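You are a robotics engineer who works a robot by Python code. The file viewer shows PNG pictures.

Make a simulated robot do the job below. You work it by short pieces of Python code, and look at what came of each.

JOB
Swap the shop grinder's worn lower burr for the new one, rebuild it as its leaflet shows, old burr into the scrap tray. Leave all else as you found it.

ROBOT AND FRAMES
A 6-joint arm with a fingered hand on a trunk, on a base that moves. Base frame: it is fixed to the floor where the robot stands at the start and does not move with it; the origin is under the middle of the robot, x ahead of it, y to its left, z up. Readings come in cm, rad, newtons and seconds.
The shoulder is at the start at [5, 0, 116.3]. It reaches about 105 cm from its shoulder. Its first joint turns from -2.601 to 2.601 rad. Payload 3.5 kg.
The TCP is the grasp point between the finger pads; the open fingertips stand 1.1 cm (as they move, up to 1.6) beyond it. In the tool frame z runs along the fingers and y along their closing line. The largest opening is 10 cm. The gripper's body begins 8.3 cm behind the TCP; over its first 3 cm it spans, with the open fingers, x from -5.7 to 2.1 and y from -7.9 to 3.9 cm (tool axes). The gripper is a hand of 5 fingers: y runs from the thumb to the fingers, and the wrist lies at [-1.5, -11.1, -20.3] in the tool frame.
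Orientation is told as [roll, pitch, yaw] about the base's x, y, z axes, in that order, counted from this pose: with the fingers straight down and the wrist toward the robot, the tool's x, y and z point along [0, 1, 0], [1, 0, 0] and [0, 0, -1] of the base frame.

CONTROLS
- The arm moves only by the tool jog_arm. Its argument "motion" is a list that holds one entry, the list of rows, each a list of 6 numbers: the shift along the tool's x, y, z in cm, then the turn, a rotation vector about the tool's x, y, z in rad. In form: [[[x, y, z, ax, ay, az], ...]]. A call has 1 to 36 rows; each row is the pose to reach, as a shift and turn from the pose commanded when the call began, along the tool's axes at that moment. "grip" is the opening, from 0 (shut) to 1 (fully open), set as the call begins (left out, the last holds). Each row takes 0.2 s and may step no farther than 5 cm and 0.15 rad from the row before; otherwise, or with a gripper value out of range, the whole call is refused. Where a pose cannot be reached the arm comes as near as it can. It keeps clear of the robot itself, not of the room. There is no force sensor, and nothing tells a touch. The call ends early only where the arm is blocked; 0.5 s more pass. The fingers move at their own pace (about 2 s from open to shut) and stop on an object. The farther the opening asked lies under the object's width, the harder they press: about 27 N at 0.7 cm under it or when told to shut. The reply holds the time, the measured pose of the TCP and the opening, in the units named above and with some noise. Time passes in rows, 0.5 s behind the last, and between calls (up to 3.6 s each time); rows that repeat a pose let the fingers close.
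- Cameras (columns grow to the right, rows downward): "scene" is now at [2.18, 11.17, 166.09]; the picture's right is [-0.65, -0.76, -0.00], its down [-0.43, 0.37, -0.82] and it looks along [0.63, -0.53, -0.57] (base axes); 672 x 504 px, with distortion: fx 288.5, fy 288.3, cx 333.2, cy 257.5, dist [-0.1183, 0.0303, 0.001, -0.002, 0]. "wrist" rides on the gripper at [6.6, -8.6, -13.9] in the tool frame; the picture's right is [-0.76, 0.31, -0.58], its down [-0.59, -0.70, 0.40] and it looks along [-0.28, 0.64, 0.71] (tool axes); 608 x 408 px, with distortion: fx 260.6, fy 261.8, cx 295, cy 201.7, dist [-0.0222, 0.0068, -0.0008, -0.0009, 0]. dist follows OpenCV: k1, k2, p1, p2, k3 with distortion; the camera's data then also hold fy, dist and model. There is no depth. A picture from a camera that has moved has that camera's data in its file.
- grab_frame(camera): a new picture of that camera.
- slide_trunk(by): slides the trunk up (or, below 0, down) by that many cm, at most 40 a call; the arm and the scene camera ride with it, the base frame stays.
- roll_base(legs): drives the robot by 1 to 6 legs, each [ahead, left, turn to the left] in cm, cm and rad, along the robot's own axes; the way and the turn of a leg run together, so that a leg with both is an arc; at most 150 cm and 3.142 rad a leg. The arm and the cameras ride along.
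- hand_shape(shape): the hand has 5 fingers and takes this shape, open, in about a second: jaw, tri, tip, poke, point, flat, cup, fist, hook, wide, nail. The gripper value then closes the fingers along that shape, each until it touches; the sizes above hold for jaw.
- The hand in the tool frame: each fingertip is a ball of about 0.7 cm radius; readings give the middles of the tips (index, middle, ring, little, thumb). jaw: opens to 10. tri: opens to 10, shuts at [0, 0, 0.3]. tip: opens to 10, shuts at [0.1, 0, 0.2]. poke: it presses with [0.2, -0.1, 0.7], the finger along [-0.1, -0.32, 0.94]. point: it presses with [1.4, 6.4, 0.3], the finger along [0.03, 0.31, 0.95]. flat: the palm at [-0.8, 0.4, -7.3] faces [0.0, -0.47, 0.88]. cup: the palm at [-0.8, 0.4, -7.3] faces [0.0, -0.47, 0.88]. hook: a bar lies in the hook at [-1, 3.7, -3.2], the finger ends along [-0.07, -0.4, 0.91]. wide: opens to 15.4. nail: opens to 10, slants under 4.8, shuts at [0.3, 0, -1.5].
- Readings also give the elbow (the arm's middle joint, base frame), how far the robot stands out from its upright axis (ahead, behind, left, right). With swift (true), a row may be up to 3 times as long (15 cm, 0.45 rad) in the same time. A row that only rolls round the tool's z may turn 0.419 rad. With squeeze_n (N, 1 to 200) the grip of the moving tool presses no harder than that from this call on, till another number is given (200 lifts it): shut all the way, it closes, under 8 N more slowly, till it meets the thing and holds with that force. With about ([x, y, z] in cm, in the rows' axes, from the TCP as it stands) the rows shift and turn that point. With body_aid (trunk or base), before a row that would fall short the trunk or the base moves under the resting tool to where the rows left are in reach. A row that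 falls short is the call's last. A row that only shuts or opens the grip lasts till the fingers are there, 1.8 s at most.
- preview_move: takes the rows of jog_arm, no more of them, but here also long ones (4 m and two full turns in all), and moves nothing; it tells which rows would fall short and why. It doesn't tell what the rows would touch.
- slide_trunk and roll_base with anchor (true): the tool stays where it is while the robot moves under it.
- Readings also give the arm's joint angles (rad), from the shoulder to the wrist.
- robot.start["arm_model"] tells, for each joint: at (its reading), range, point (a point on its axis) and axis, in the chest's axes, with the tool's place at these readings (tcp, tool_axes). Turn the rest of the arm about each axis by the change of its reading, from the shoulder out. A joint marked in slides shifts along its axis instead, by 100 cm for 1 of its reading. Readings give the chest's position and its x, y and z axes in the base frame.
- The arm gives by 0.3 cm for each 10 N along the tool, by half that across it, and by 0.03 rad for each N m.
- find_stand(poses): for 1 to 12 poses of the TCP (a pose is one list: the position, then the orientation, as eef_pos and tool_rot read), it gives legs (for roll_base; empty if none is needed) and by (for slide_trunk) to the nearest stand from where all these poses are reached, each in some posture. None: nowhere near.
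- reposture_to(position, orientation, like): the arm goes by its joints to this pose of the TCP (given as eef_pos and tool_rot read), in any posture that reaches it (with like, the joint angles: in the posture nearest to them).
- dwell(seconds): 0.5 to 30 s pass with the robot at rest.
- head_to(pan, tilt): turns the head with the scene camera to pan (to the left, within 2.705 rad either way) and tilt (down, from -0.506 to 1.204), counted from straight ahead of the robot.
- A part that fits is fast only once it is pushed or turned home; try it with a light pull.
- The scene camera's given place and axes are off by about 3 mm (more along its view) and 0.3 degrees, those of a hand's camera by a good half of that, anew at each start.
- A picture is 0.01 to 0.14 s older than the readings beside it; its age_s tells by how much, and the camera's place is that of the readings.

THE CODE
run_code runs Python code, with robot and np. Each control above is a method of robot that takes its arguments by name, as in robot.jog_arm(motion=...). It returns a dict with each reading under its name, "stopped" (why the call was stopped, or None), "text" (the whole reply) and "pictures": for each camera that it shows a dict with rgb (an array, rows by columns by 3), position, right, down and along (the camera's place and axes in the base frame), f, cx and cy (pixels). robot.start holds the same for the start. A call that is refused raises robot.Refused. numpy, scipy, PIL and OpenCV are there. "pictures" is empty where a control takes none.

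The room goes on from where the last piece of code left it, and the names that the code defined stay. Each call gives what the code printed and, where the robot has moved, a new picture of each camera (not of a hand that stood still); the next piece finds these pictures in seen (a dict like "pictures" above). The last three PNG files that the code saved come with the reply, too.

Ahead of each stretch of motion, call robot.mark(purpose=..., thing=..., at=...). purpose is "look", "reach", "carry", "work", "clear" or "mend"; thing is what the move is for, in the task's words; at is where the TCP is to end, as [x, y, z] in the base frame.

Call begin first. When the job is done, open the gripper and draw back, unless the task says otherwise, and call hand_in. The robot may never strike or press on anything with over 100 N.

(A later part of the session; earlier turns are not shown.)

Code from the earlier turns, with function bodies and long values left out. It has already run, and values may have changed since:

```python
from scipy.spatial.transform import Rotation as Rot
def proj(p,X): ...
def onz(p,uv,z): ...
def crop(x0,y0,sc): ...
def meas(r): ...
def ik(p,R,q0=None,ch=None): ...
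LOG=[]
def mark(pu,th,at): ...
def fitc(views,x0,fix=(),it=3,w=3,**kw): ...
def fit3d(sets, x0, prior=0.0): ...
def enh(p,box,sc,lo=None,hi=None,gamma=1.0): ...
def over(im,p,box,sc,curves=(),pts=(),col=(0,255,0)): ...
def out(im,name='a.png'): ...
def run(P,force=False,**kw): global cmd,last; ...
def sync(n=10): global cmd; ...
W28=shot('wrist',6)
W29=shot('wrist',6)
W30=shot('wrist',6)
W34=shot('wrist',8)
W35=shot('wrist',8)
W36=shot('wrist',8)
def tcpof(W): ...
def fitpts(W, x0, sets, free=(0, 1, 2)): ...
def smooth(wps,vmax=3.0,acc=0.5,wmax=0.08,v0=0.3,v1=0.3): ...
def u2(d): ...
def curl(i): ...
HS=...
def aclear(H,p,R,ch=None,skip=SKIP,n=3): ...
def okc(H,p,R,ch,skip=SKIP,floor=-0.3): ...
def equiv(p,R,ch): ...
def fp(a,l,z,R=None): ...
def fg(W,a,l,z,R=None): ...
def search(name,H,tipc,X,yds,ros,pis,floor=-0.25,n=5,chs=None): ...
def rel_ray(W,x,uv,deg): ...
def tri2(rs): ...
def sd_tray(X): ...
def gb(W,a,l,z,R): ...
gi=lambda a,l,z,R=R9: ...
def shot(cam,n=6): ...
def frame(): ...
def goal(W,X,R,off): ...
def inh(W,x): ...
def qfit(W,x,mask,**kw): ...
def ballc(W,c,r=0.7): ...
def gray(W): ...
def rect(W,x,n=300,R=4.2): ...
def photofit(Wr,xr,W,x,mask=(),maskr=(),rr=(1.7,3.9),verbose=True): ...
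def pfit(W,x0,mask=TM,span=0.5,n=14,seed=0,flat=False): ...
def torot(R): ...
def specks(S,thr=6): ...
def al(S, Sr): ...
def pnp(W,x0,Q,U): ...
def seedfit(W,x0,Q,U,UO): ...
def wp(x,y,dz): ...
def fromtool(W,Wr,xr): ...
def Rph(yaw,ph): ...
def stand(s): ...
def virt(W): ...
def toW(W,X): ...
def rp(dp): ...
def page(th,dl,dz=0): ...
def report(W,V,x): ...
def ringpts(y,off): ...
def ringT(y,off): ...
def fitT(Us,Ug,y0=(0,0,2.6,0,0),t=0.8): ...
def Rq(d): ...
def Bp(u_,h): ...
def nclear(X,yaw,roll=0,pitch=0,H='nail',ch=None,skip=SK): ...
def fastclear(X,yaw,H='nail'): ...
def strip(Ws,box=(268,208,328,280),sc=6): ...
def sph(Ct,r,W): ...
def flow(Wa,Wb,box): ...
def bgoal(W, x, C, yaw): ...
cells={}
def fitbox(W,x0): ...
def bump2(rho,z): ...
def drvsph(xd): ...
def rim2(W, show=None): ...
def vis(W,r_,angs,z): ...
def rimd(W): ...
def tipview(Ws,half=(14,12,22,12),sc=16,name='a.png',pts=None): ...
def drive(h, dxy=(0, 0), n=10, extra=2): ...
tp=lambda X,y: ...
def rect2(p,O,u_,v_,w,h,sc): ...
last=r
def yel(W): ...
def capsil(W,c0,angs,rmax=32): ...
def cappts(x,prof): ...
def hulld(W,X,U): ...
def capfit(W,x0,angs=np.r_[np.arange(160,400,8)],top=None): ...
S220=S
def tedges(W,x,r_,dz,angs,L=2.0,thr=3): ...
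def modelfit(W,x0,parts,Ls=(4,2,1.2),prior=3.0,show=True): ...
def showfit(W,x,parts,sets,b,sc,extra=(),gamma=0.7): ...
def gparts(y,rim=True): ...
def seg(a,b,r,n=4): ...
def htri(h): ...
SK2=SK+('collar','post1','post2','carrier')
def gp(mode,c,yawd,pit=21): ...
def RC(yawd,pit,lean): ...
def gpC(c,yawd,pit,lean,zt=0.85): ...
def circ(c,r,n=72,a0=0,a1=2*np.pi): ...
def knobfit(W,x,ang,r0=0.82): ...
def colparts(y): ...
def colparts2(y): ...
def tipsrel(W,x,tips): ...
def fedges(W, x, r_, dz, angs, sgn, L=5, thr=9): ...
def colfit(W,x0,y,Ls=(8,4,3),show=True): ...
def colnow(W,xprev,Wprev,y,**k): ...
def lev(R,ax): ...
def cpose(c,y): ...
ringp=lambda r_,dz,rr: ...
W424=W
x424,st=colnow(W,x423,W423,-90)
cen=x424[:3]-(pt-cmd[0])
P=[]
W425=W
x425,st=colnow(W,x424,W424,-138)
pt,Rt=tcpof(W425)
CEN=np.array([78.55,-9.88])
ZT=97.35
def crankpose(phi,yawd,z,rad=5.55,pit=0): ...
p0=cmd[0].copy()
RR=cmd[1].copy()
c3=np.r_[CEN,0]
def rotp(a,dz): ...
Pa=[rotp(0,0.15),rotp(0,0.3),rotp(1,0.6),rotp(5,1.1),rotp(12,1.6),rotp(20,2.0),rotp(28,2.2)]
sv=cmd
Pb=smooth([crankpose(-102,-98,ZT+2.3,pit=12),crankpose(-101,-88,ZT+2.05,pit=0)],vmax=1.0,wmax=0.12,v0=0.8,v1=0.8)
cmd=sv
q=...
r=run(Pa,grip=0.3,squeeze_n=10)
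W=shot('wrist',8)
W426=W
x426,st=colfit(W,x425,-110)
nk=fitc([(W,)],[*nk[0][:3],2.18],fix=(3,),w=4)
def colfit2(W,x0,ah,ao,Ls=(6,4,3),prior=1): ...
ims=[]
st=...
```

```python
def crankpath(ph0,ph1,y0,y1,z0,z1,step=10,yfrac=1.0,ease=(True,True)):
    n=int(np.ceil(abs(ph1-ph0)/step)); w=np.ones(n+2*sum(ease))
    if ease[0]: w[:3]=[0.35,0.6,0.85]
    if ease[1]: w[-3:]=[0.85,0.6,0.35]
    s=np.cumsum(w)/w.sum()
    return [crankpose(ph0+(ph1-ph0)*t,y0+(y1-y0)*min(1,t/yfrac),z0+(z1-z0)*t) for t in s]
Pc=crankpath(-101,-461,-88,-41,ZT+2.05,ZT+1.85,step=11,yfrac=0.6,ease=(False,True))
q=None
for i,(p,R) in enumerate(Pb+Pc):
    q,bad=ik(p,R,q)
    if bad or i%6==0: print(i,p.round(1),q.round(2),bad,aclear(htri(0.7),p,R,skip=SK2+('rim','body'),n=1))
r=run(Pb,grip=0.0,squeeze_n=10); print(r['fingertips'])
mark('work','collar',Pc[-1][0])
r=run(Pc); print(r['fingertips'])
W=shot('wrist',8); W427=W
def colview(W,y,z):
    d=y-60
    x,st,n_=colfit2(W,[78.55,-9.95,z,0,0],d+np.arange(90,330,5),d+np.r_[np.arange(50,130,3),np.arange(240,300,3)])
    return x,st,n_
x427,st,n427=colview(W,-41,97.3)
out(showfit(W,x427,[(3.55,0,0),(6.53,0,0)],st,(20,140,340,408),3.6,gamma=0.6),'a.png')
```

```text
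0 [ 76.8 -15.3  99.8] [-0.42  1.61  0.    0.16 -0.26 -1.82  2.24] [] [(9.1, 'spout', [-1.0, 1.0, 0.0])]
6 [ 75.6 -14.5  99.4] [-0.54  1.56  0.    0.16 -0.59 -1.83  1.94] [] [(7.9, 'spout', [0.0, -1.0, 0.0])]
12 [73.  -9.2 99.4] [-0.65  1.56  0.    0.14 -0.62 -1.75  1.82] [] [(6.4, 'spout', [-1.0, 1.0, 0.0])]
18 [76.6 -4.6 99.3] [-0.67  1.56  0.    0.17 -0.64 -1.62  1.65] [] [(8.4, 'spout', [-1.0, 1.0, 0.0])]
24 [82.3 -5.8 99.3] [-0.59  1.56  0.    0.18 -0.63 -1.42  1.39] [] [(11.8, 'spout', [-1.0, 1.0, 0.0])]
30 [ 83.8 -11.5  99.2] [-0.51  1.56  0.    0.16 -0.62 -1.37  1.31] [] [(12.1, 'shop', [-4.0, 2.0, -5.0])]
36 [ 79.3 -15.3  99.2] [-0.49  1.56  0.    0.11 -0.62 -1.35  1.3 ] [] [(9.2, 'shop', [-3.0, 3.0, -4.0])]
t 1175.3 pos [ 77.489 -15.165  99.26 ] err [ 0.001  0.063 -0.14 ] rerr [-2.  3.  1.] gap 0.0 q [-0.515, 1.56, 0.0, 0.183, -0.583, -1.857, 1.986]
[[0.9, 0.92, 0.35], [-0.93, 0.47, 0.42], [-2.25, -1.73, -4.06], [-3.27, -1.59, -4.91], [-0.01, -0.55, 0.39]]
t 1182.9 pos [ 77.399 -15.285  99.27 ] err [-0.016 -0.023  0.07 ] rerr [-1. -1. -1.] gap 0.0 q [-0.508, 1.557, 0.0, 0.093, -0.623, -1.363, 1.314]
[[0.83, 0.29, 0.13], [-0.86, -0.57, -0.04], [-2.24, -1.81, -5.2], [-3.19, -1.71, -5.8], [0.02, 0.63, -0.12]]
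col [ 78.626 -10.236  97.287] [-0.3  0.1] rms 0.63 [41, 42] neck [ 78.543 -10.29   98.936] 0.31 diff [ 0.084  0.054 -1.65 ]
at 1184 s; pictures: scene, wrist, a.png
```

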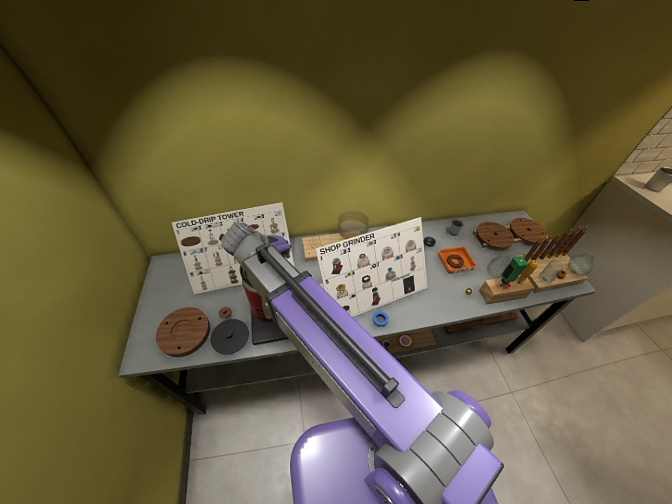

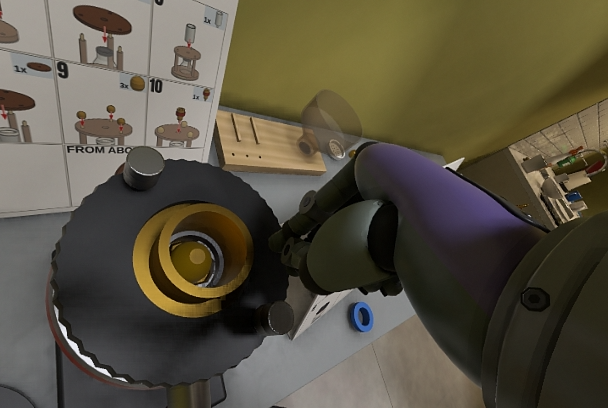

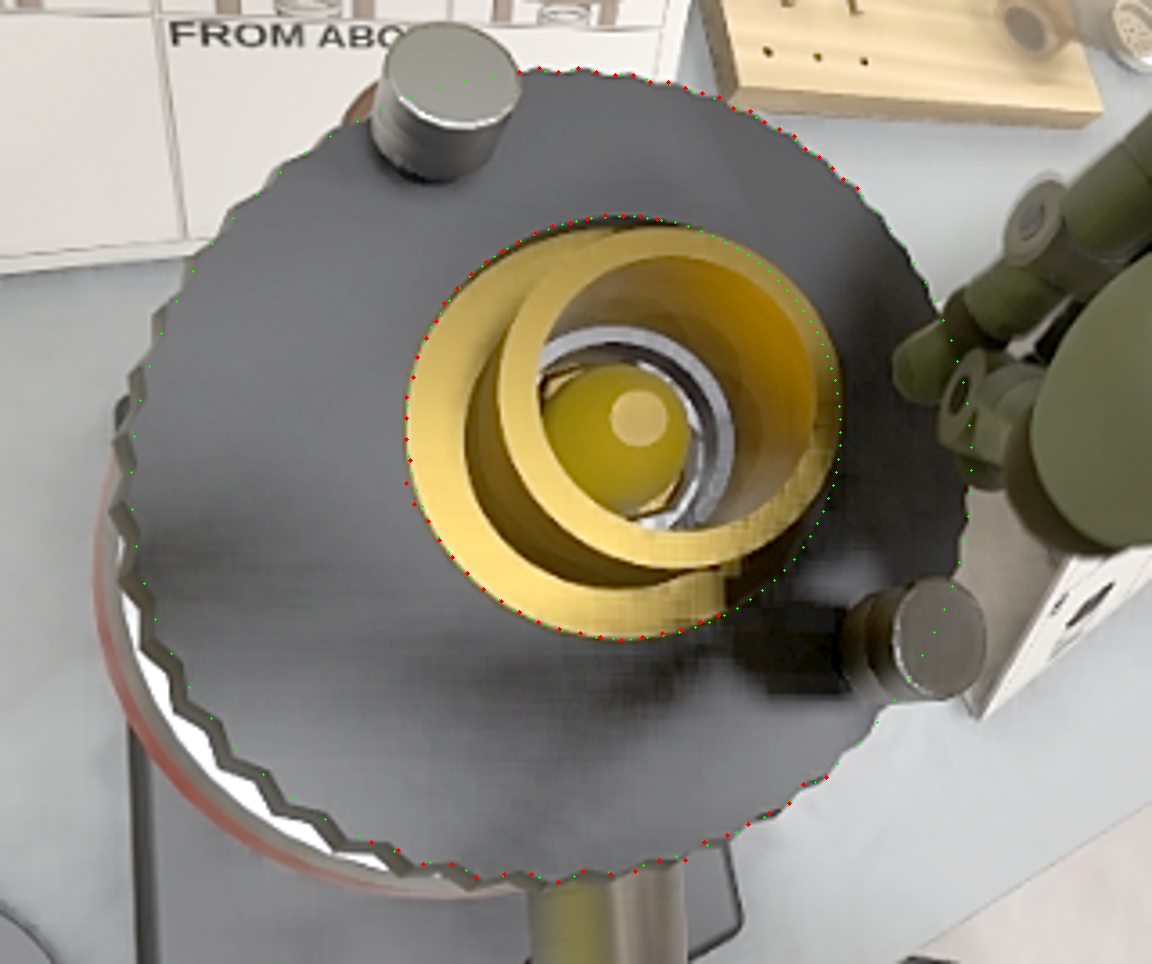

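```python
c=crop(20,140,3.6)
def kang(W,x,uvs):
    o=[]
    for u in uvs:
        v=onz(W,u,x[2]+2.55)-x[:3]; o.append((round(float(np.degrees(np.arctan2(v[1],v[0]))),1),round(float(np.hypot(*v[:2])),2)))
    return o
print(kang(W427,x427,[c(450,75),c(940,637)]))
W=shot('wrist',4); print(np.abs(W['rgb'].astype(int)-W427['rgb'].astype(int)).mean())
c=crop(20,140,2.4)
x34,_,_=colview(W34,60,96.9); print(kang(W34,x34,[c(1390-768,170),c(910-768,350)]))
for i in range(38,52): l=LOG[i]; print(i,l[0].round(1),(l[2]-l[0]).round(2),(Rot.from_matrix(l[3]@l[1].T).as_rotvec()*1000).round())
for Wx,y,z in ((W29,-14,96.7),(W30,26,96.75)):
    try: colfit2(Wx,[78.4,-9.9,z,0,0],y+31+np.arange(20,230,5),y+31+np.r_[np.arange(-30,30,3),np.arange(190,240,3)])
    except Exception as e: print(e)
for l in LOG[-3:]: print(l[0].round(1),(l[2]-l[0]).round(2))
print(r['text'])
```

```text
[(32.6, 5.53), (-148.2, 5.5)]
3.7334626010491916
col [ 78.348 -10.068  97.116] [-0.2 -0. ] rms 0.67 [48, 47] neck [ 78.391 -10.043  98.895] 0.22 diff [-0.043 -0.025 -1.779]
[(26.6, 5.11), (-154.6, 5.54)]
38 [ 65.6 -57.5  80. ] [ 0.01 -0.   -0.17] [-2. -1. -2.]
39 [ 78.7 -15.4 101.2] [-0.02  0.09 -0.01] [ 4. -1. -4.]
40 [ 78.6 -15.6  98.2] [-0.06 -0.01  0.03] [ 4. -1. -4.]
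41 [ 78.6 -15.6  98.2] [-0.02 -0.03  0.03] [ 4. -1. -4.]
42 [ 80.2 -15.3  98.2] [-0.01 -0.35 -0.09] [ 3.  1. -1.]
43 [ 83.3 -13.   98.2] [-0.08 -0.06 -0.08] [ 1.  4. -4.]
44 [75.2 -5.3 98.4] [ 0.13 -0.21 -0.06] [-0. -2. -2.]
45 [72.8 -9.2 98.8] [-0.01  0.03 -0.04] [-0. -2. -2.]
46 [ 73.  -11.7  98.8] [ 0.04 -0.    0.07] [-0. -2. -2.]
47 [ 83.9 -10.   98.9] [ 0.14 -0.2   0.15] [-1.  3. -0.]
48 [ 84.  -10.   99.4] [ 0.05 -0.1   0.12] [-1.  3. -0.]
49 [ 84.  -10.   99.8] [-0.03  0.09 -0.16] [ 0.  2. -0.]
50 [83.4 -7.  99. ] [-0.07  0.07  0.18] [-2. -5. -1.]
51 [83.4 -7.  99. ] [-0.1  -0.14  0.01] [-2. -5. -1.]
col [78.199 -9.95  96.935] [ 0.4 -0. ] rms 0.64 [42, 37] neck [ 78.257 -10.003  98.954] 0.25 diff [-0.058  0.053 -2.019]
col [78.316 -9.935 96.982] [0.5 0.3] rms 0.57 [42, 34] neck [78.38  -9.951 98.977] 0.3 diff [-0.064  0.017 -1.995]
[ 76.  -15.3  99.9] [ 0.1  -0.09  0.  ]
[ 77.5 -15.2  99.4] [ 0.    0.06 -0.14]
[ 77.4 -15.3  99.2] [-0.02 -0.02  0.07]
t: 1182.9
eef_pos: [69.87, -36.64, 99.27]
tool_rot: [0.0, -0.001, -1.005]
finger_gap: 0.0
shape: tri
fingertips: [[0.83, 0.29, 0.13], [-0.86, -0.57, -0.04], [-2.24, -1.81, -5.2], [-3.19, -1.71, -5.8], [0.02, 0.63, -0.12]]
joint angles: [-0.508, 1.557, 0.0, 0.093, -0.623, -1.363, 1.314]
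elbow: [52.9, -30.61, 119.68]
joints allow a turn about the tool's z of: [1.047, -3.316]
trunk travel left (down, up): [-69.9, 1.1]
robot x, y, heading: [2.31, -40.62, -0.271]
stands out: [68.6, 31.7, 35.3, 31.0]
chest position: [2.24, -40.22, 120.24]
chest axes: [[0.964, -0.2657, -0.0006], [0.2657, 0.964, -0.0013], [0.001, 0.0011, 1.0]]
head pan, tilt: [-0.202, 0.848]
at 1185 s; pictures: none, as the robot has not moved
```

```python
c=crop(20,140,3.6)
print(knobfit(W427,x427,np.radians(32.6)),knobfit(W,x427,np.radians(32.6)))
Pc=crankpath(-461,-862,-41,-41,ZT+1.85,ZT+1.55,step=12)
q=None
for i,(p,R) in enumerate(Pc):
    q,bad=ik(p,R,q)
    if bad: print(i,p.round(1),q.round(2),bad)
print(len(Pc))
Pc=Pc if len(Pc)<=36 else crankpath(-461,-862,-41,-41,ZT+1.85,ZT+1.55,step=12.6)
mark('work','collar',Pc[-1][0])
r=run(Pc); print(r['fingertips'])
W=shot('wrist',8); W428=W
x428,st,n428=colfit2(W,[78.55,-9.95,96.95,0,0],np.arange(20,200,5),np.r_[np.arange(-50,30,3),np.arange(170,200,3)])
out(showfit(W,x428,[(3.55,0,0),(6.53,0,0)],st,(20,100,340,368),3.6,gamma=0.6),'a.png')
```

```text
[83.249 -7.331 99.813] [83.394 -7.329 99.813]
38
t 1191.1 pos [ 81.217 -13.737 100.62 ] err [ 7.116 -0.506  1.72 ] rerr [ 15. -10. -30.] gap 0.0 q [-0.496, 1.581, 0.0, 0.131, -0.611, -1.381, 1.323]
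t: 1191.1
eef_pos: [73.97, -36.24, 100.62]
tool_rot: [0.018, 0.003, -1.034]
finger_gap: 0.0
shape: tri
fingertips: [[0.93, 0.28, 0.15], [-1.01, -0.54, 0.05], [-2.29, -1.9, -5.16], [-3.19, -1.71, -5.8], [0.04, 0.37, -0.01]]
joint angles: [-0.496, 1.581, 0.0, 0.131, -0.611, -1.381, 1.323]
elbow: [56.57, -30.26, 120.95]
joints allow a turn about the tool's z of: [1.047, -3.316]
trunk travel left (down, up): [-69.9, 1.1]
robot x, y, heading: [2.36, -40.64, -0.273]
stands out: [72.1, 31.7, 36.6, 31.0]
chest position: [2.41, -40.08, 120.3]
chest axes: [[0.9636, -0.2672, -0.0002], [0.2672, 0.9636, -0.0026], [0.0009, 0.0024, 1.0]]
head pan, tilt: [-0.202, 0.848]
stopped in row 31: the arm was blocked; the commanded pose is now the measured one
Traceback (most recent call last):
  File "code729", line 11, in <module>
    r=run(Pc); print(r['fingertips'])
  File "code47", line 20, in run
    print(r['text']); cmd=[mp,mR]; raise Exception('short')
                                   ^^^^^^^^^^^^^^^^^^^^^^^^
Exception: short
at 1191 s; pictures: scene, wrist
```

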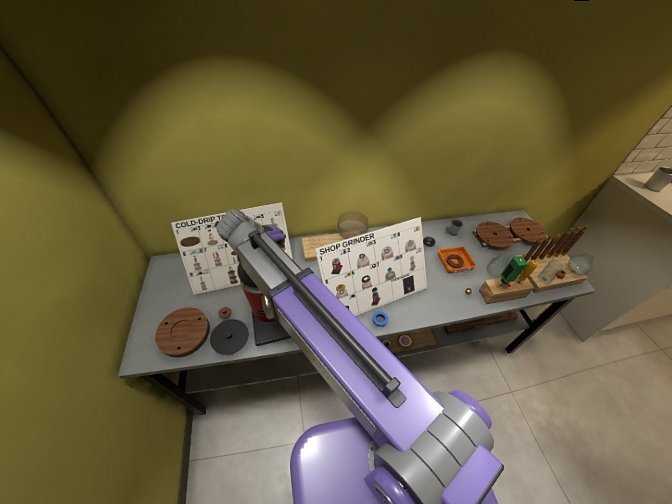

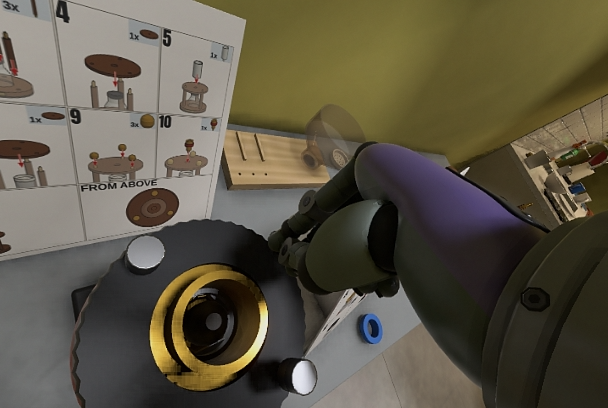

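```python
r=last
W=shot('wrist',10); W428=W; S=shot('scene',10); S221=S
out(enh(W,(0,100,420,408),3,gamma=0.55),'a.png')
b=(200,210,330,360)
out(np.hstack([enh(S220,b,5.5,0,255,0.8),enh(S,b,5.5,0,255,0.8)]),'b.png')
print(tcpof(W)[0],[ (i,Pc[i][0].round(1)) for i in range(25,33)])
```

```text
[ 81.138 -13.964 100.285] [(25, array([ 82.9, -13.2,  99. ])), (26, array([ 82.1, -14. ,  99. ])), (27, array([ 81.2, -14.7,  99. ])), (28, array([ 80.1, -15.1,  99. ])), (29, array([ 79. , -15.3,  98.9])), (30, array([ 77.8, -15.3,  98.9])), (31, array([ 76.7, -15.1,  98.9])), (32, array([ 75.7, -14.6,  98.9]))]
at 1194 s; pictures: a.png, b.png
```

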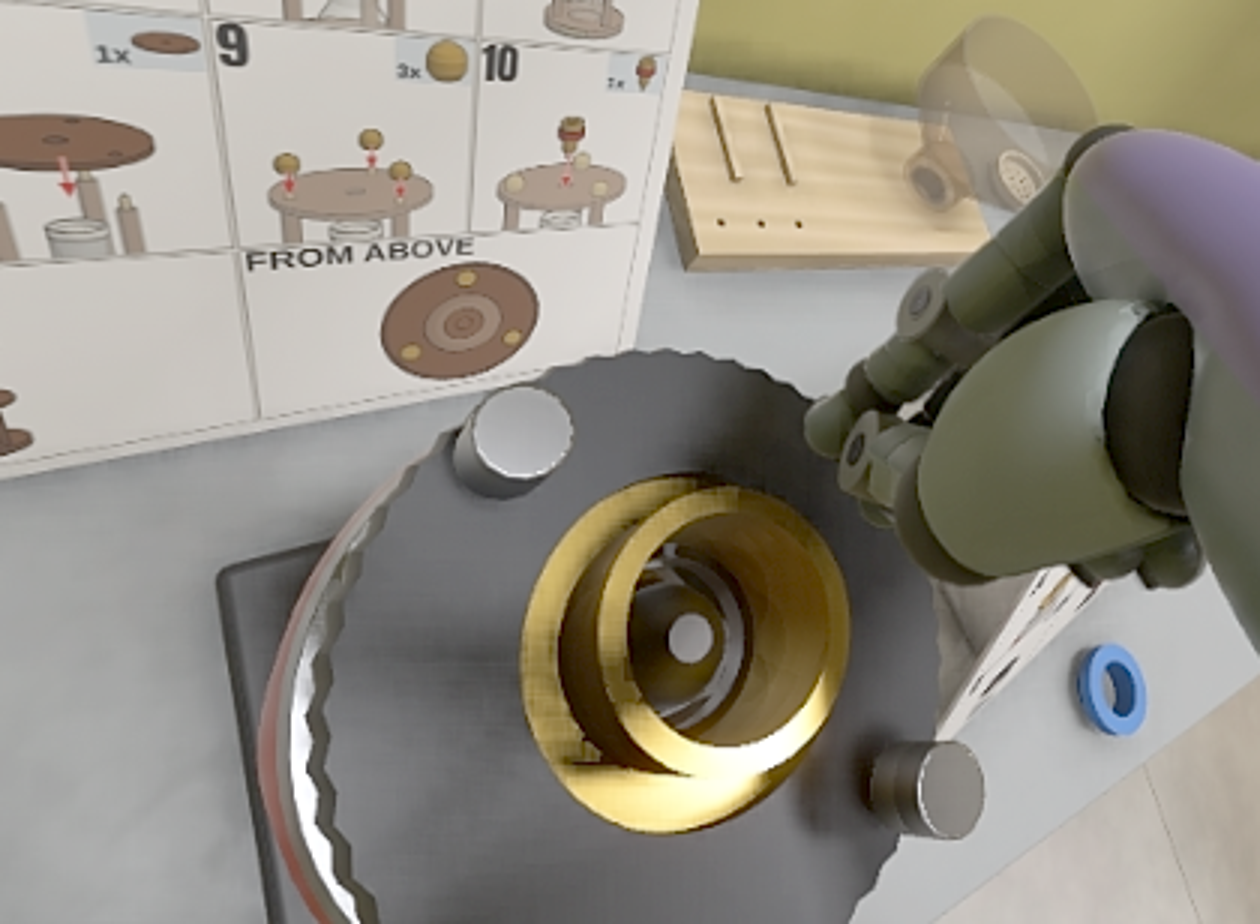

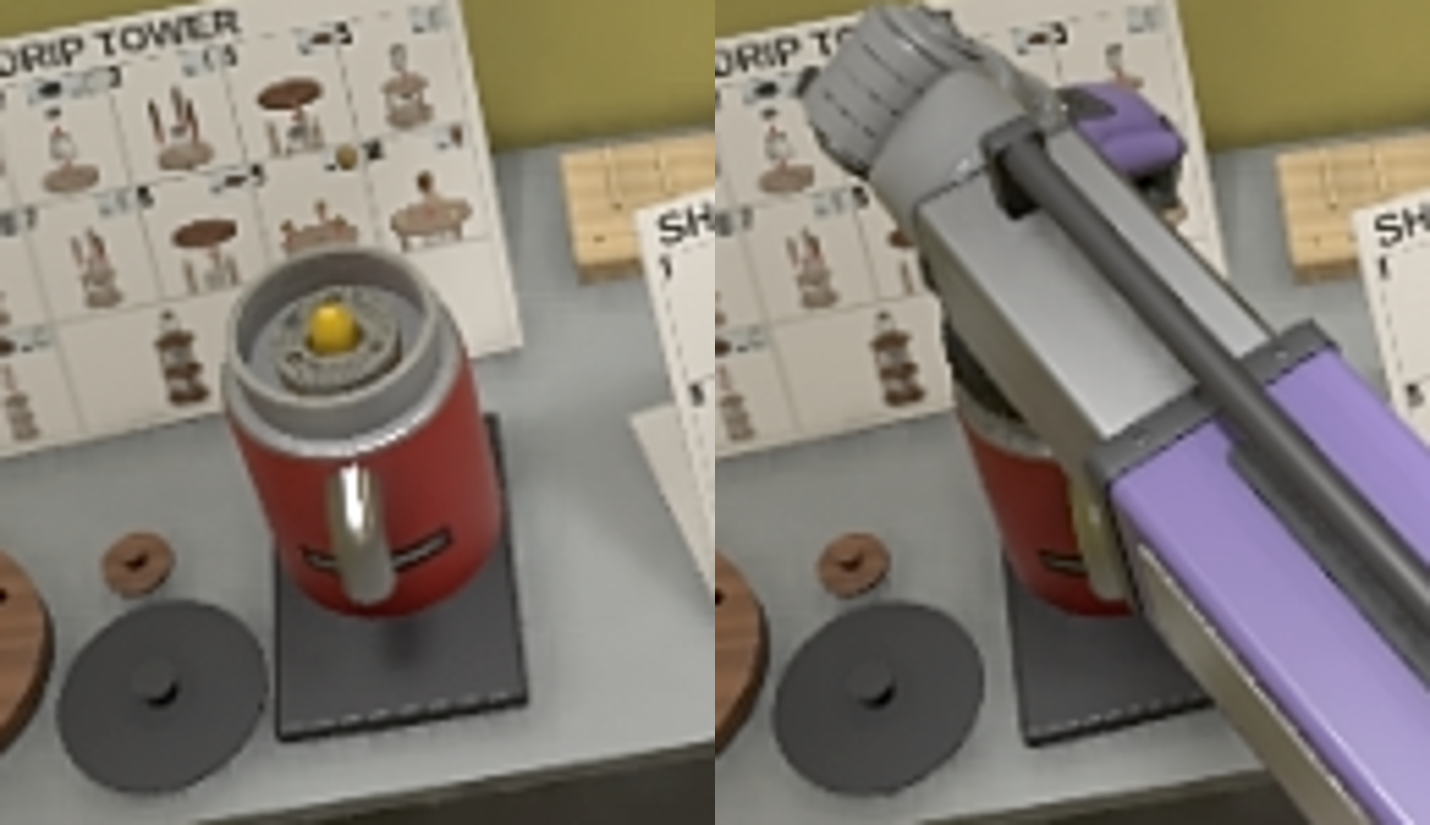

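```python
c=crop(0,100,3)
nk0=fitpts([(W,[c(*q) for q in[(735,512),(665,545),(632,620),(640,690),(680,735),(730,746),(790,712),(825,640),(812,560),(775,520)]])],[78.5,-10,99,2.18],fix=(3,)); print(nk0)
x=np.r_[nk0[0][:2],nk0[0][2]-1.9,0,0]
for L in (8,4,3):
    st=[(W,fedges(W,x,3.55,0,np.arange(10,200,5),1,L),3.55,0),(W,fedges(W,x,6.53,0,np.r_[np.arange(-45,15,3),np.arange(55,110,3),np.arange(200,215,3)],-1,L),6.53,0)]
    x,m=fit3d(st,x,prior=1)
nk=fitc([(W,)],nk0[0],fix=(3,),w=3); x428=x
print(x[:3],np.degrees(x[3:]),m,nk,x[:3]-nk[0][:3]); print(kang(W,x,[c(522,432),c(950,790)]))
cs=crop(200,210,5.5)
print('FL corner old',onz(S220,cs(276,738),74.13),'new',onz(S,cs(1027-715,742),74.13),'FR old',onz(S220,cs(527,700),74.13))
print('front edge new',onz(S,cs(1205-715,703),74.13),'left edge new',onz(S,cs(1003-715,560),74.13),'old',onz(S220,cs(276,560),74.13))
print('BL corner (wrist)',onz(W,c(218,575),74.13),onz(W,c(278,920),74.13),onz(W,c(330,542),74.13))
out(showfit(W,x,[(3.55,0,0),(6.53,0,0)],st,(40,180,360,408),4,[circ(nk[0],2.18)],gamma=0.55),'a.png')
```

```text
(array([ 78.541, -10.759,  98.68 ,   2.18 ]), 0.89)
[ 78.457 -10.584  97.13 ] [ 0.544 -0.318] 0.7 (array([ 78.532, -10.663,  98.894,   2.18 ]), 0.23, [54]) [-0.075  0.079 -1.764]
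[(39.0, 5.52), (-141.5, 5.48)]
FL corner old [63.78  -1.737 74.13 ] new [63.225 -3.924 74.13 ] FR old [ 63.698 -17.754  74.13 ]
front edge new [ 64.001 -15.3    74.13 ] left edge new [76.965 -2.535 74.13 ] old [77.021 -1.791 74.13 ]
BL corner (wrist) [85.51  -1.943 74.13 ] [73.284 -3.157 74.13 ] [85.974 -5.533 74.13 ]
at 1194 s; pictures: a.png
```

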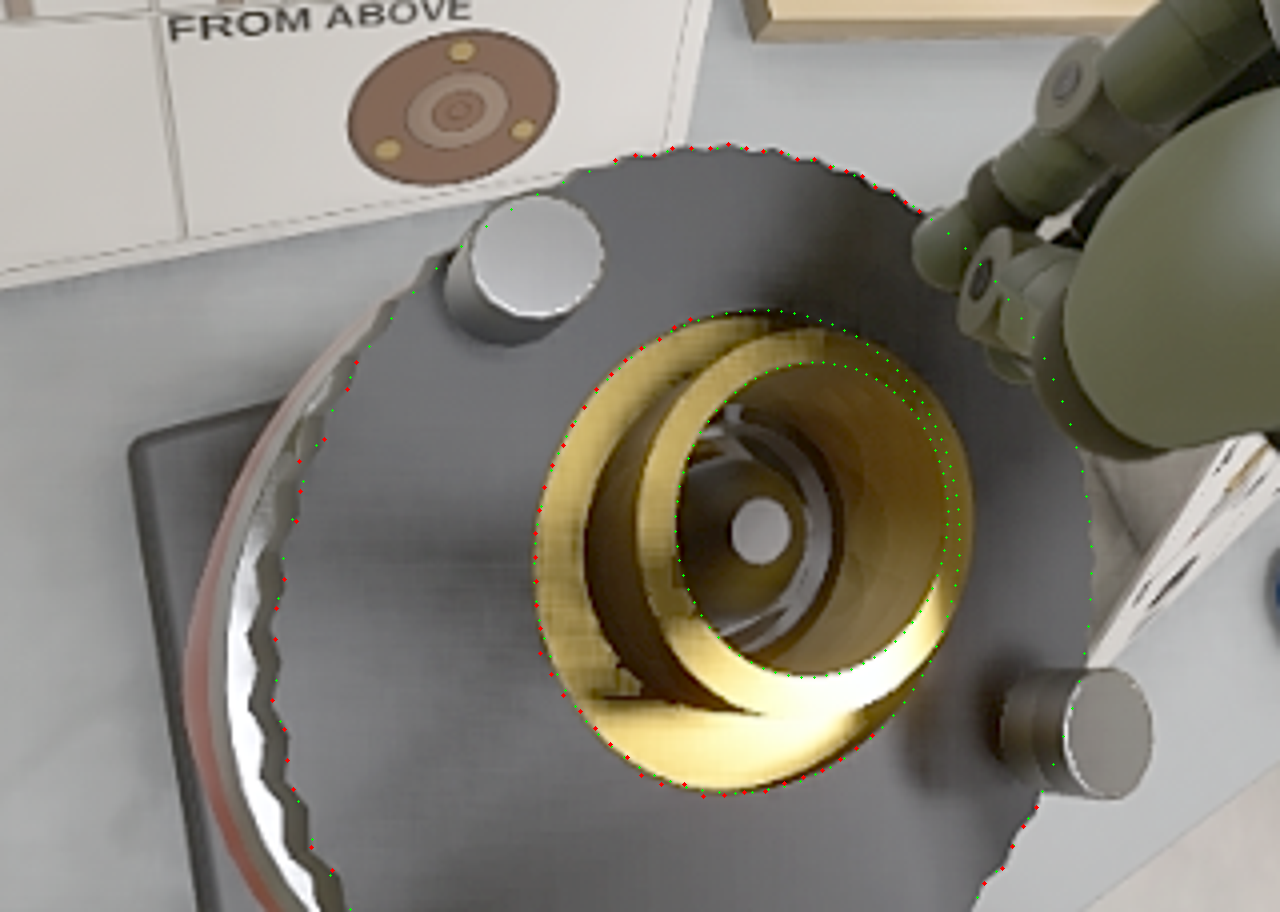

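```python
def neckfit(W,x0):
    x=np.r_[x0[:3],0,0]
    for L in (2,1.0,1.0):
        st=[(W,tedges(W,x,2.18,0,np.arange(0,360,6),L),2.18,0),(W,tedges(W,x,2.69,0,np.arange(0,360,6),L,thr=6),2.69,0)]
        x,m=fit3d(st,x,prior=1e4)
    return x,m
def both(W,x0,yawd,phi):
    # arcs not hidden by the hand: away from the hand's bearing
    ah=np.arange(0,360,4.); ao=np.arange(0,360,2.3)
    pt,Rt=tcpof(W); x=np.array(x0,float)
    nk=fitc([(W,)],[x[0],x[1],98.93,2.18],fix=(3,),w=3)[0]; n,m=neckfit(W,nk)
    def vis(r_,an):
        X=x[:3]+np.c_[r_*np.cos(np.radians(an)),r_*np.sin(np.radians(an)),0*an]; U=proj(W,X)
        ok=~((U[:,0]>262)&(U[:,1]<335)&(U[:,1]>215-(U[:,0]-262)*0.9))&(U[:,1]<400)&(U[:,0]>8)
        # hidden by the neck
        for i,Xi in enumerate(X):
            d=W['position']-Xi
            for t in np.linspace(0,1,8):
                Y=Xi+d*(n[2]-Xi[2])/d[2]*t
                if np.hypot(*(Y[:2]-n[:2]))<3.0: ok[i]=False
        return an[ok]
    for L in (4,3):
        st=[(W,fedges(W,x,3.55,0,vis(3.55,ah),1,L),3.55,0),(W,fedges(W,x,6.53,0,vis(6.53,ao),-1,L),6.53,0)]
        x,m2=fit3d(st,np.r_[x[:3],0,0],prior=1e4)
    d=W['position']-n[:3]; df=x[:3]-n[:3]
    # height by parallax if concentric
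    t=-(df[:2]@d[:2])/(d[:2]@d[:2]); par=df[2]+t*d[2]
    return x,n,df,par,m,m2
for nm,Wx,x0 in (('W28 tight',W28,[78.39,-9.74,96.77]),('W29',W29,[78.2,-9.95,96.93]),('W30',W30,[78.32,-9.93,96.98]),('W34',W34,[78.35,-10.07,97.1]),('W35',W35,[78.5,-10,97.56]),('W36 free',W36,[78.41,-10,97.48]),('W424',W424,x424),('W425',W425,x425),('W426',W426,x426),('W427',W427,x427),('W428',W428,x428)):
    x,n,df,par,m,m2=both(Wx,np.r_[x0[:3],0,0],0,0); print(nm,'collar z',x[2].round(2),'neck z',n[2].round(2),'diff',df.round(2),'parallax',round(par,2),m,m2)
```

```text
W28 tight collar z 96.79 neck z 98.81 diff [-0.04  0.1  -2.02] parallax -2.25 0.22 0.72
W29 collar z 96.94 neck z 98.96 diff [-0.06  0.07 -2.03] parallax -2.22 0.24 0.8
W30 collar z 96.98 neck z 98.94 diff [-0.07  0.03 -1.97] parallax -2.11 0.23 0.73
W34 collar z 97.12 neck z 98.9 diff [-0.04 -0.03 -1.79] parallax -1.9 0.24 0.72
W35 collar z 97.53 neck z 99.01 diff [-0.04 -0.03 -1.47] parallax -1.59 0.24 0.78
W36 free collar z 97.46 neck z 98.86 diff [-0.03  0.   -1.4 ] parallax -1.45 0.22 0.74
W424 collar z 97.5 neck z 98.93 diff [ 0.03  0.08 -1.42] parallax -1.41 0.26 0.81
W425 collar z 97.5 neck z 98.94 diff [-0.04  0.04 -1.44] parallax -1.32 0.32 0.73
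W426 collar z 97.52 neck z 98.95 diff [ 0.02  0.07 -1.43] parallax -1.35 0.24 0.79
W427 collar z 97.31 neck z 98.91 diff [ 0.07  0.07 -1.6 ] parallax -1.66 0.29 0.75
W428 collar z 97.15 neck z 98.86 diff [-0.06  0.08 -1.71] parallax -1.87 0.28 0.76
at 1194 s; pictures: none, as the robot has not moved
```

```python
print(HS['poke'][25:].round(1).tolist())
for k,v in cells.items():
    if "'poke'" in v: print('####',k,v[:900])
print(meas(last),cmd[0],tcpof(shot('wrist',6)))
```

```text
[[-2.8, 3.0, -4.2, 1.0], [-2.8, 3.0, -5.6, 1.0], [-2.8, 3.0, -7.1, 1.0], [-2.8, 3.0, -8.5, 1.0], [-3.3, -1.6, -4.9, 0.8], [-3.7, -0.3, -5.0, 0.8], [-4.0, 1.1, -5.0, 0.8], [-4.4, 2.4, -5.1, 0.8], [-4.4, 2.4, -5.1, 1.0], [-4.4, 2.4, -5.1, 1.0], [-4.4, 2.4, -6.2, 1.0], [-4.4, 2.4, -7.4, 1.0], [-4.4, 2.4, -8.5, 1.0], [-4.2, 2.5, -9.0, 1.7], [-4.2, -1.0, -10.0, 1.7], [-4.2, -5.0, -11.5, 1.7], [-4.2, -6.3, -11.3, 1.7], [-4.2, 2.3, -11.3, 1.7], [-1.7, 2.5, -9.0, 1.7], [-1.7, -1.0, -10.0, 1.7], [-1.7, -5.0, -11.5, 1.7], [-1.7, -6.3, -11.3, 1.7], [-1.7, 2.3, -11.3, 1.7], [0.8, 2.5, -9.0, 1.7], [0.8, -1.0, -10.0, 1.7], [0.8, -5.0, -11.5, 1.7], [0.8, -6.3, -11.3, 1.7], [0.8, 2.3, -11.3, 1.7], [-1.5, -5.0, -13.0, 4.3], [-1.5, -7.0, -15.4, 4.3], [-1.5, -9.1, -17.9, 4.3], [-1.5, -11.1, -20.3, 4.3], [-1.5, -11.1, -20.3, 5.2], [6.6, -8.6, -13.9, 1.5], [5.1, -8.4, -14.3, 1.5], [3.5, -8.2, -14.6, 1.5], [2.0, -8.0, -15.0, 1.5], [6.9, -9.2, -14.6, 2.2], [0.3, 0.1, 0.0, 0.7], [0.4, 0.4, -0.9, 0.7], [0.5, 1.0, -2.3, 0.8], [0.6, 2.2, -4.0, 0.9], [-3.0, 1.0, -1.5, 1.2], [-4.5, 1.0, -2.5, 1.2], [-1.2, 1.5, -2.0, 1.2]]
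#### 584 Hp=np.r_[HS['nail'][HS['nail'][:,2]<-3.5],[[0.27,0.12,0.04,0.7],[0.37,0.45,-0.9,0.72],[0.5,1.0,-2.3,0.8],[0.6,2.2,-4,0.9],[-3,1,-1.5,1.2],[-4.5,1,-2.5,1.2],[-1.2,1.5,-2,1.2]]]
HS['poke']=Hp
C0=np.array([65.03,-27.56,72.9]); uu=np.r_[u2(97)[:2],0]
for yw,rl in ((80,0),(80,10),(80,-10),(70,10),(70,-10),(60,-10)):
    Rk=RB(np.radians(yw),0,np.radians(rl))
    print(yw,rl,(Rk@[0,0,-10]).round(1),[aclear(Hp,C0+uu*s-Rk@np.array([0.27,0.12,0.04]),Rk,chest(),skip=SK,n=2) for s in (0.3,5.7)])
#### 585 Rk=RB(np.radians(80),0,np.radians(-10)); BO=np.array([0.27,0.12,0.04])
ph=C0+uu*0.3-Rk@BO+[0,0,3.3]
mark('reach','new burr',ph-[0,0,3.3])
r=run(smooth([(cmd[0]+[0.15,0,1.4],cmd[1]),(ph,Rk)],vmax=1.6,wmax=0.07))
r=robot.hand_shape(shape='poke'); last=r; print(r['fingertips'],r['finger_gap'])
W336=shot('wrist',4)
x336=pfit(W336,x335,mask=MNS)
out(enh(W336,(180,170,380,370),5,gamma=0.7),'a.png')
#### 588 pp=cmd[0].copy(); RR=cmd[1].copy()
wps=[(pp-uu*0.5+[0,0,1.5],RR),(pp+[-1.2,-2.0,4.5],Rph(75,0)),((60,-38,79),Rph(45,0)),((54,-54,78),Rph(15,0)),((44,-70,72),Rph(-5,0)),((37.9,-80.4,66),Rph(-7,0))]
P=smooth(wps,vmax=4.5,acc=0.7,wmax=0.13,v0=0.5,v1=0.6)
print(len(P)); q=None
for p,Rr in P[::2]:
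    q,bad=ik(p,Rr,q); print(p.round(1),bad,aclear(HS['poke'],p,Rr,chest(),skip=('burr','stud','bb'),n=2))
print(prev(P)[0])
(array([ 81.217, -13.737, 100.62 ]), array([[ 0.679,  0.734,  0.01 ],
       [ 0.734, -0.679,  0.015],
       [ 0.018, -0.003, -1.   ]])) [ 81.217 -13.737 100.62 ] (array([ 81.138, -13.964, 100.284]), array([[ 0.673,  0.74 ,  0.011],
       [ 0.74 , -0.673,  0.015],
       [ 0.018, -0.002, -1.   ]]))
at 1194 s; pictures: none, as the robot has not moved
```

```python
sync()
TIPP=np.array([1.38,6.3,-0.07])
pt,Rt=tcpof(W428); print('pt-cmd',pt-cmd[0])
CEN=np.array([78.5,-10.55])
def fpose(phi,yawd,z,rad=5.52,pit=20):
    R=Rph(yawd,pit); return (np.array([*(CEN+rad*u2(phi)[:2]),z])-R@TIPP,R)
p1,R1_=fpose(-112,-41,102.3)
P=smooth([(cmd[0]+[-0.3,0,2.6],cmd[1]),((76,-13.3,104.6),Rph(-41,12)),(p1,R1_)],vmax=2.2,acc=0.4,wmax=0.07,v0=0.4,v1=0.4)
q=None
for p,R in P:
    q,bad=ik(p,R,q); print(p.round(1),bad,end=' ')
for ph in range(-115,-480,-45): print(ph,ik(*fpose(ph,-41,98.7))[0].round(2),ik(*fpose(ph,-41,98.7))[1])
mark('mend','collar',fpose(-115,-41,98.7)[0])
r=run(P)
r=robot.hand_shape(shape='point'); last=r; print(r['fingertips'])
W=shot('wrist',8); W429=W
x,n,df,par,m,m2=both(W,x428,0,0); x429=x; pt,Rt=tcpof(W); print(x[:3],n[:3],df,par,m,m2,'pt-cmd',pt-cmd[0])
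b=np.array((130,130,400,380))
out(over(enh(W,b,4,gamma=0.55),W,b,4,[circ(x,3.55),circ(x,6.53),circ(n,2.18)],pts=[pt+Rt@TIPP]),'a.png')
```

```text
sync shift [-0.153 -0.207 -0.341] mrad [-1.5 -6.   8.1] rms 0.028
pt-cmd [ 0.074 -0.02   0.006]
[ 81.1 -13.9 100.8] [] [ 81.  -13.9 101.7] [] [ 80.8 -13.9 102.9] [] [ 80.2 -13.9 103.5] [] [ 78.7 -13.7 104.1] [] [ 76.9 -13.4 104.5] [] [ 75.3 -13.2 104.6] [] [ 73.7 -13.1 104.6] [] [ 72.5 -12.9 104.5] [] [ 71.6 -12.9 104.4] [] [ 71.  -12.8 104.4] [] -115 [-0.48  1.63  0.    0.07 -0.27 -1.53  1.21] []
-160 [-0.55  1.63  0.    0.06 -0.28 -1.55  1.28] []
-205 [-0.61  1.63  0.    0.09 -0.29 -1.56  1.34] []
-250 [-0.62  1.63  0.    0.13 -0.29 -1.56  1.35] []
-295 [-0.58  1.63  0.    0.16 -0.28 -1.55  1.31] []
-340 [-0.51  1.62  0.    0.17 -0.28 -1.53  1.25] []
-385 [-0.46  1.63  0.    0.15 -0.27 -1.51  1.19] []
-430 [-0.44  1.63  0.    0.11 -0.27 -1.51  1.17] []
-475 [-0.48  1.63  0.    0.07 -0.27 -1.53  1.21] []
t 1197.2 pos [ 70.989 -12.762 104.35 ] err [-0.052  0.048 -0.039] rerr [ 0. -1. -3.] gap 0.0 q [-0.476, 1.698, 0.0, 0.077, -0.279, -1.587, 1.192]
[[1.47, 6.37, -0.33], [-0.99, -1.65, -3.82], [-2.45, -2.09, -4.43], [-3.49, -1.78, -4.74], [1.92, 3.19, -2.47]]
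[ 78.263 -10.601  97.378] [ 78.4   -10.671  99.002] [-0.138  0.07  -1.624] -2.042481544496177 0.27 0.69 pt-cmd [-0.033 -0.041  0.161]
at 1199 s; pictures: scene, wrist, a.png
```

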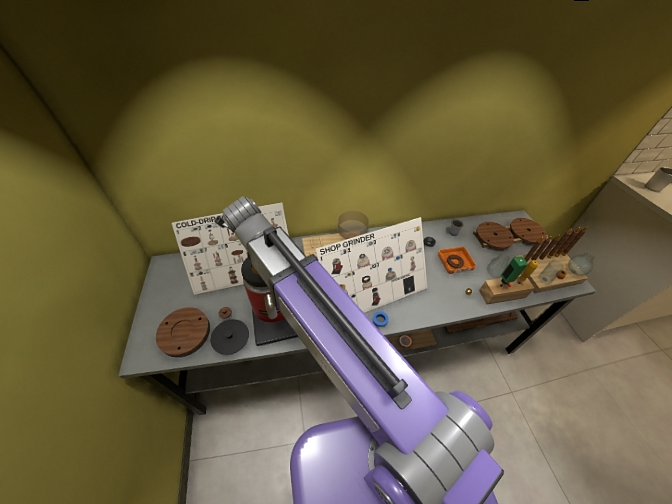

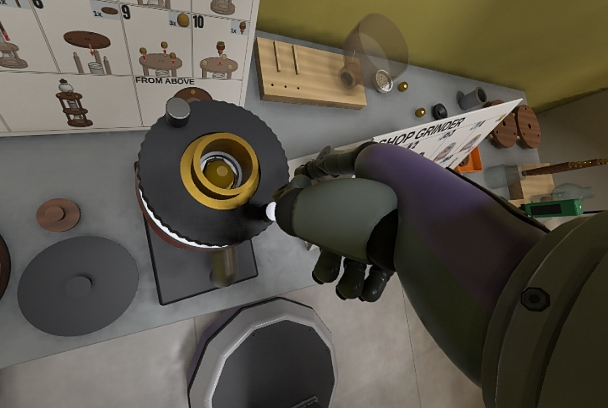

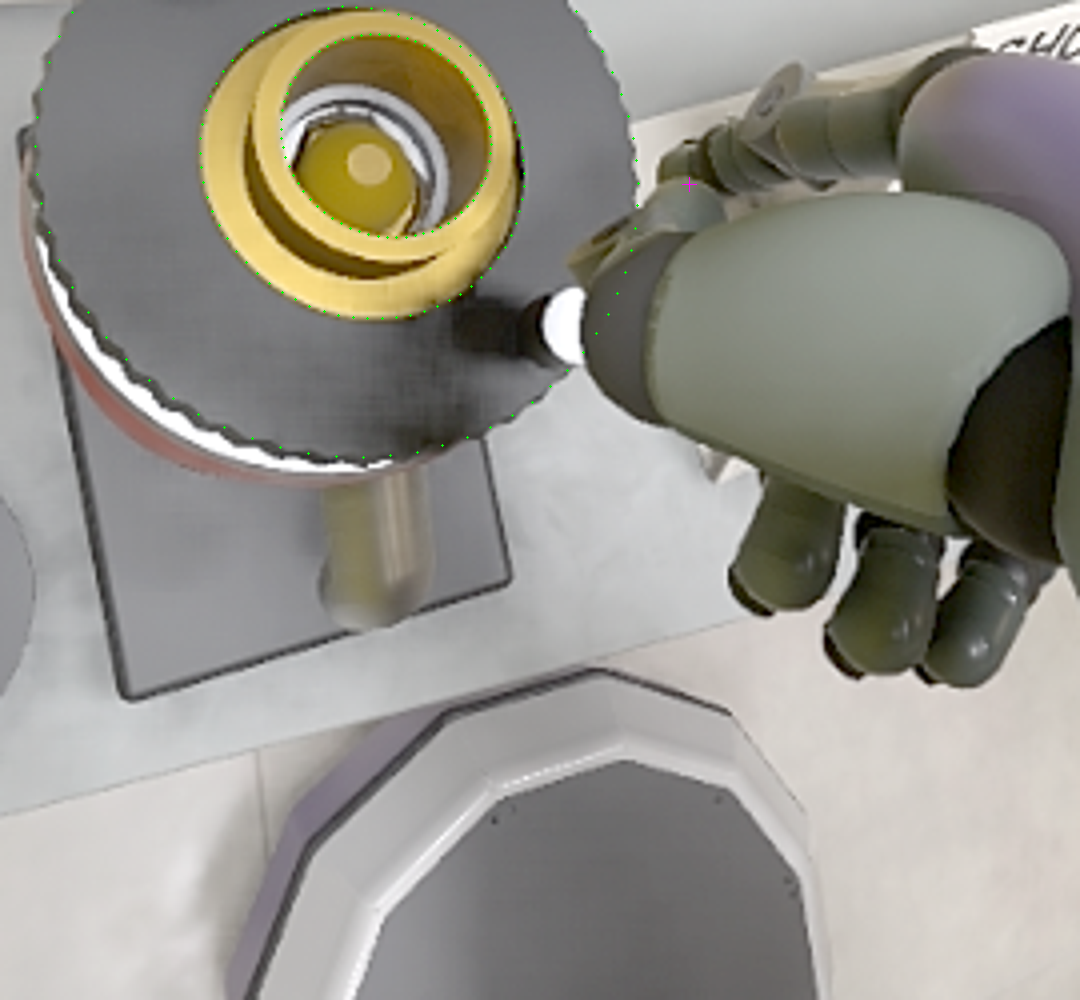

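```python
CEN=np.array([78.44,-10.6])
def fpath(ph0,ph1,z0,z1,step=9,y0=-41,y1=-41,ease=(True,True)):
    n=int(np.ceil(abs(ph1-ph0)/step)); w=np.ones(n+2*sum(ease))
    if ease[0]: w[:3]=[0.35,0.6,0.85]
    if ease[1]: w[-3:]=[0.8,0.55,0.3]
    s=np.cumsum(w)/w.sum()
    return [fpose(ph0+(ph1-ph0)*t,y0+(y1-y0)*t,z0+(z1-z0)*t) for t in s]
P=[fpose(ph,-41,z) for ph,z in ((-112,101.7),(-112.5,100.7),(-113.5,99.7),(-116,99.0),(-120,98.7),(-125,98.65))]+fpath(-125,-256,98.65,98.55,step=8,ease=(False,True))
mark('work','collar',P[-1][0])
r=run(P); print(r['fingertips'][0])
def colstate(W,xprev):
    x,n,df,par,m,m2=both(W,xprev,0,0); print('collar',x[:3],'neck',n[:3],'diff',df.round(2),'par',round(par,2),m,m2)
    return x,n
W=shot('wrist',8); W430=W
x430,n=colstate(W,x429)
u=proj(W,x430[:3]).astype(int); b=np.array((max(0,u[0]-110),max(0,u[1]-100),u[0]+110,min(408,u[1]+110))); print(b)
out(over(enh(W,b,5,gamma=0.55),W,b,5,[circ(x430,3.55),circ(x430,6.53),circ(n,2.18)],pts=[x430[:3]+np.r_[5.52*u2(a)[:2],2.55] for a in (-272,-92)]),'a.png')
```

```text
t 1204.5 pos [ 71.527  -2.257 100.48 ] err [-0.186  0.129 -0.159] rerr [ 1. -1. -6.] gap 9.32 q [-0.621, 1.623, 0.0, 0.134, -0.29, -1.559, 1.354]
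[1.34, 6.17, -0.35]
collar [ 78.399 -10.485  97.215] neck [ 77.733  -9.177 100.741] diff [ 0.67 -1.31 -3.53] par -1.95 0.53 0.58
[230  62 450 272]
at 1204 s; pictures: scene, wrist, a.png
```

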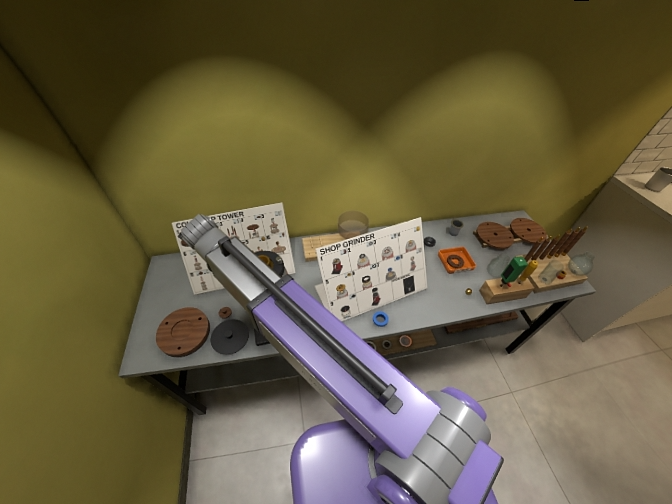

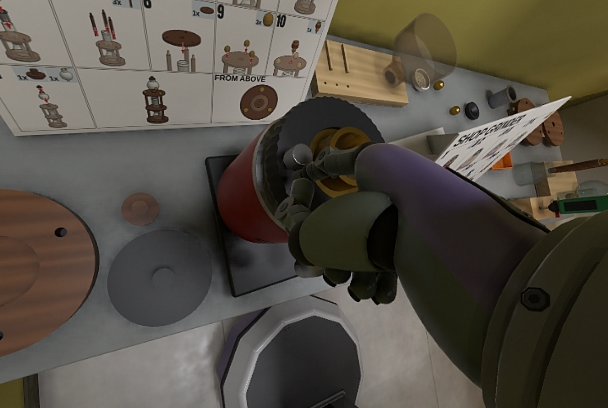

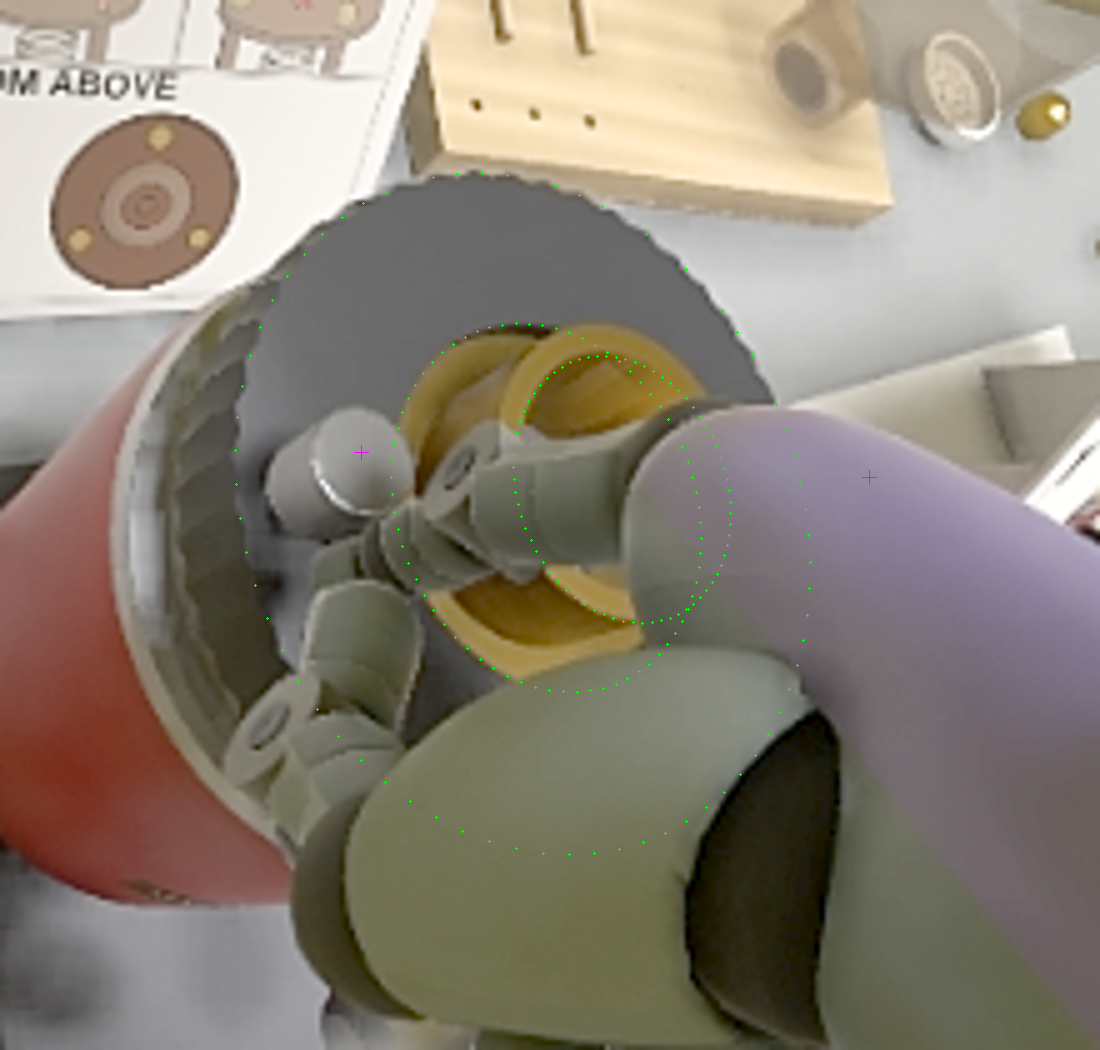

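```python
c=crop(230,62,5)
print(kang(W,x430,[c(362,462)]))
b=np.array((245,85,385,225)); out(enh(W,b,9,gamma=0.55),'a.png')
pt,Rt=tcpof(W); print(pt-cmd[0], x430[2]-(pt-cmd[0])[2])
for Wx,xx in ((W427,x427),(W428,x428),(W429,x429),(W426,x426),(W424,x424)):
    p_,_=tcpof(Wx); print(xx[2]-(p_-Wx['cmd'][0])[2])
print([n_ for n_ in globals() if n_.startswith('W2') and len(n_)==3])
```

```text
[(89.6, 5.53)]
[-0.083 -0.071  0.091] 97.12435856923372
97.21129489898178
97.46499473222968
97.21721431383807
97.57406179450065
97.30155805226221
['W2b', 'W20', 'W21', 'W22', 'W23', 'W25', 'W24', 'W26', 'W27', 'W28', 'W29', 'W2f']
at 1204 s; pictures: a.png
```

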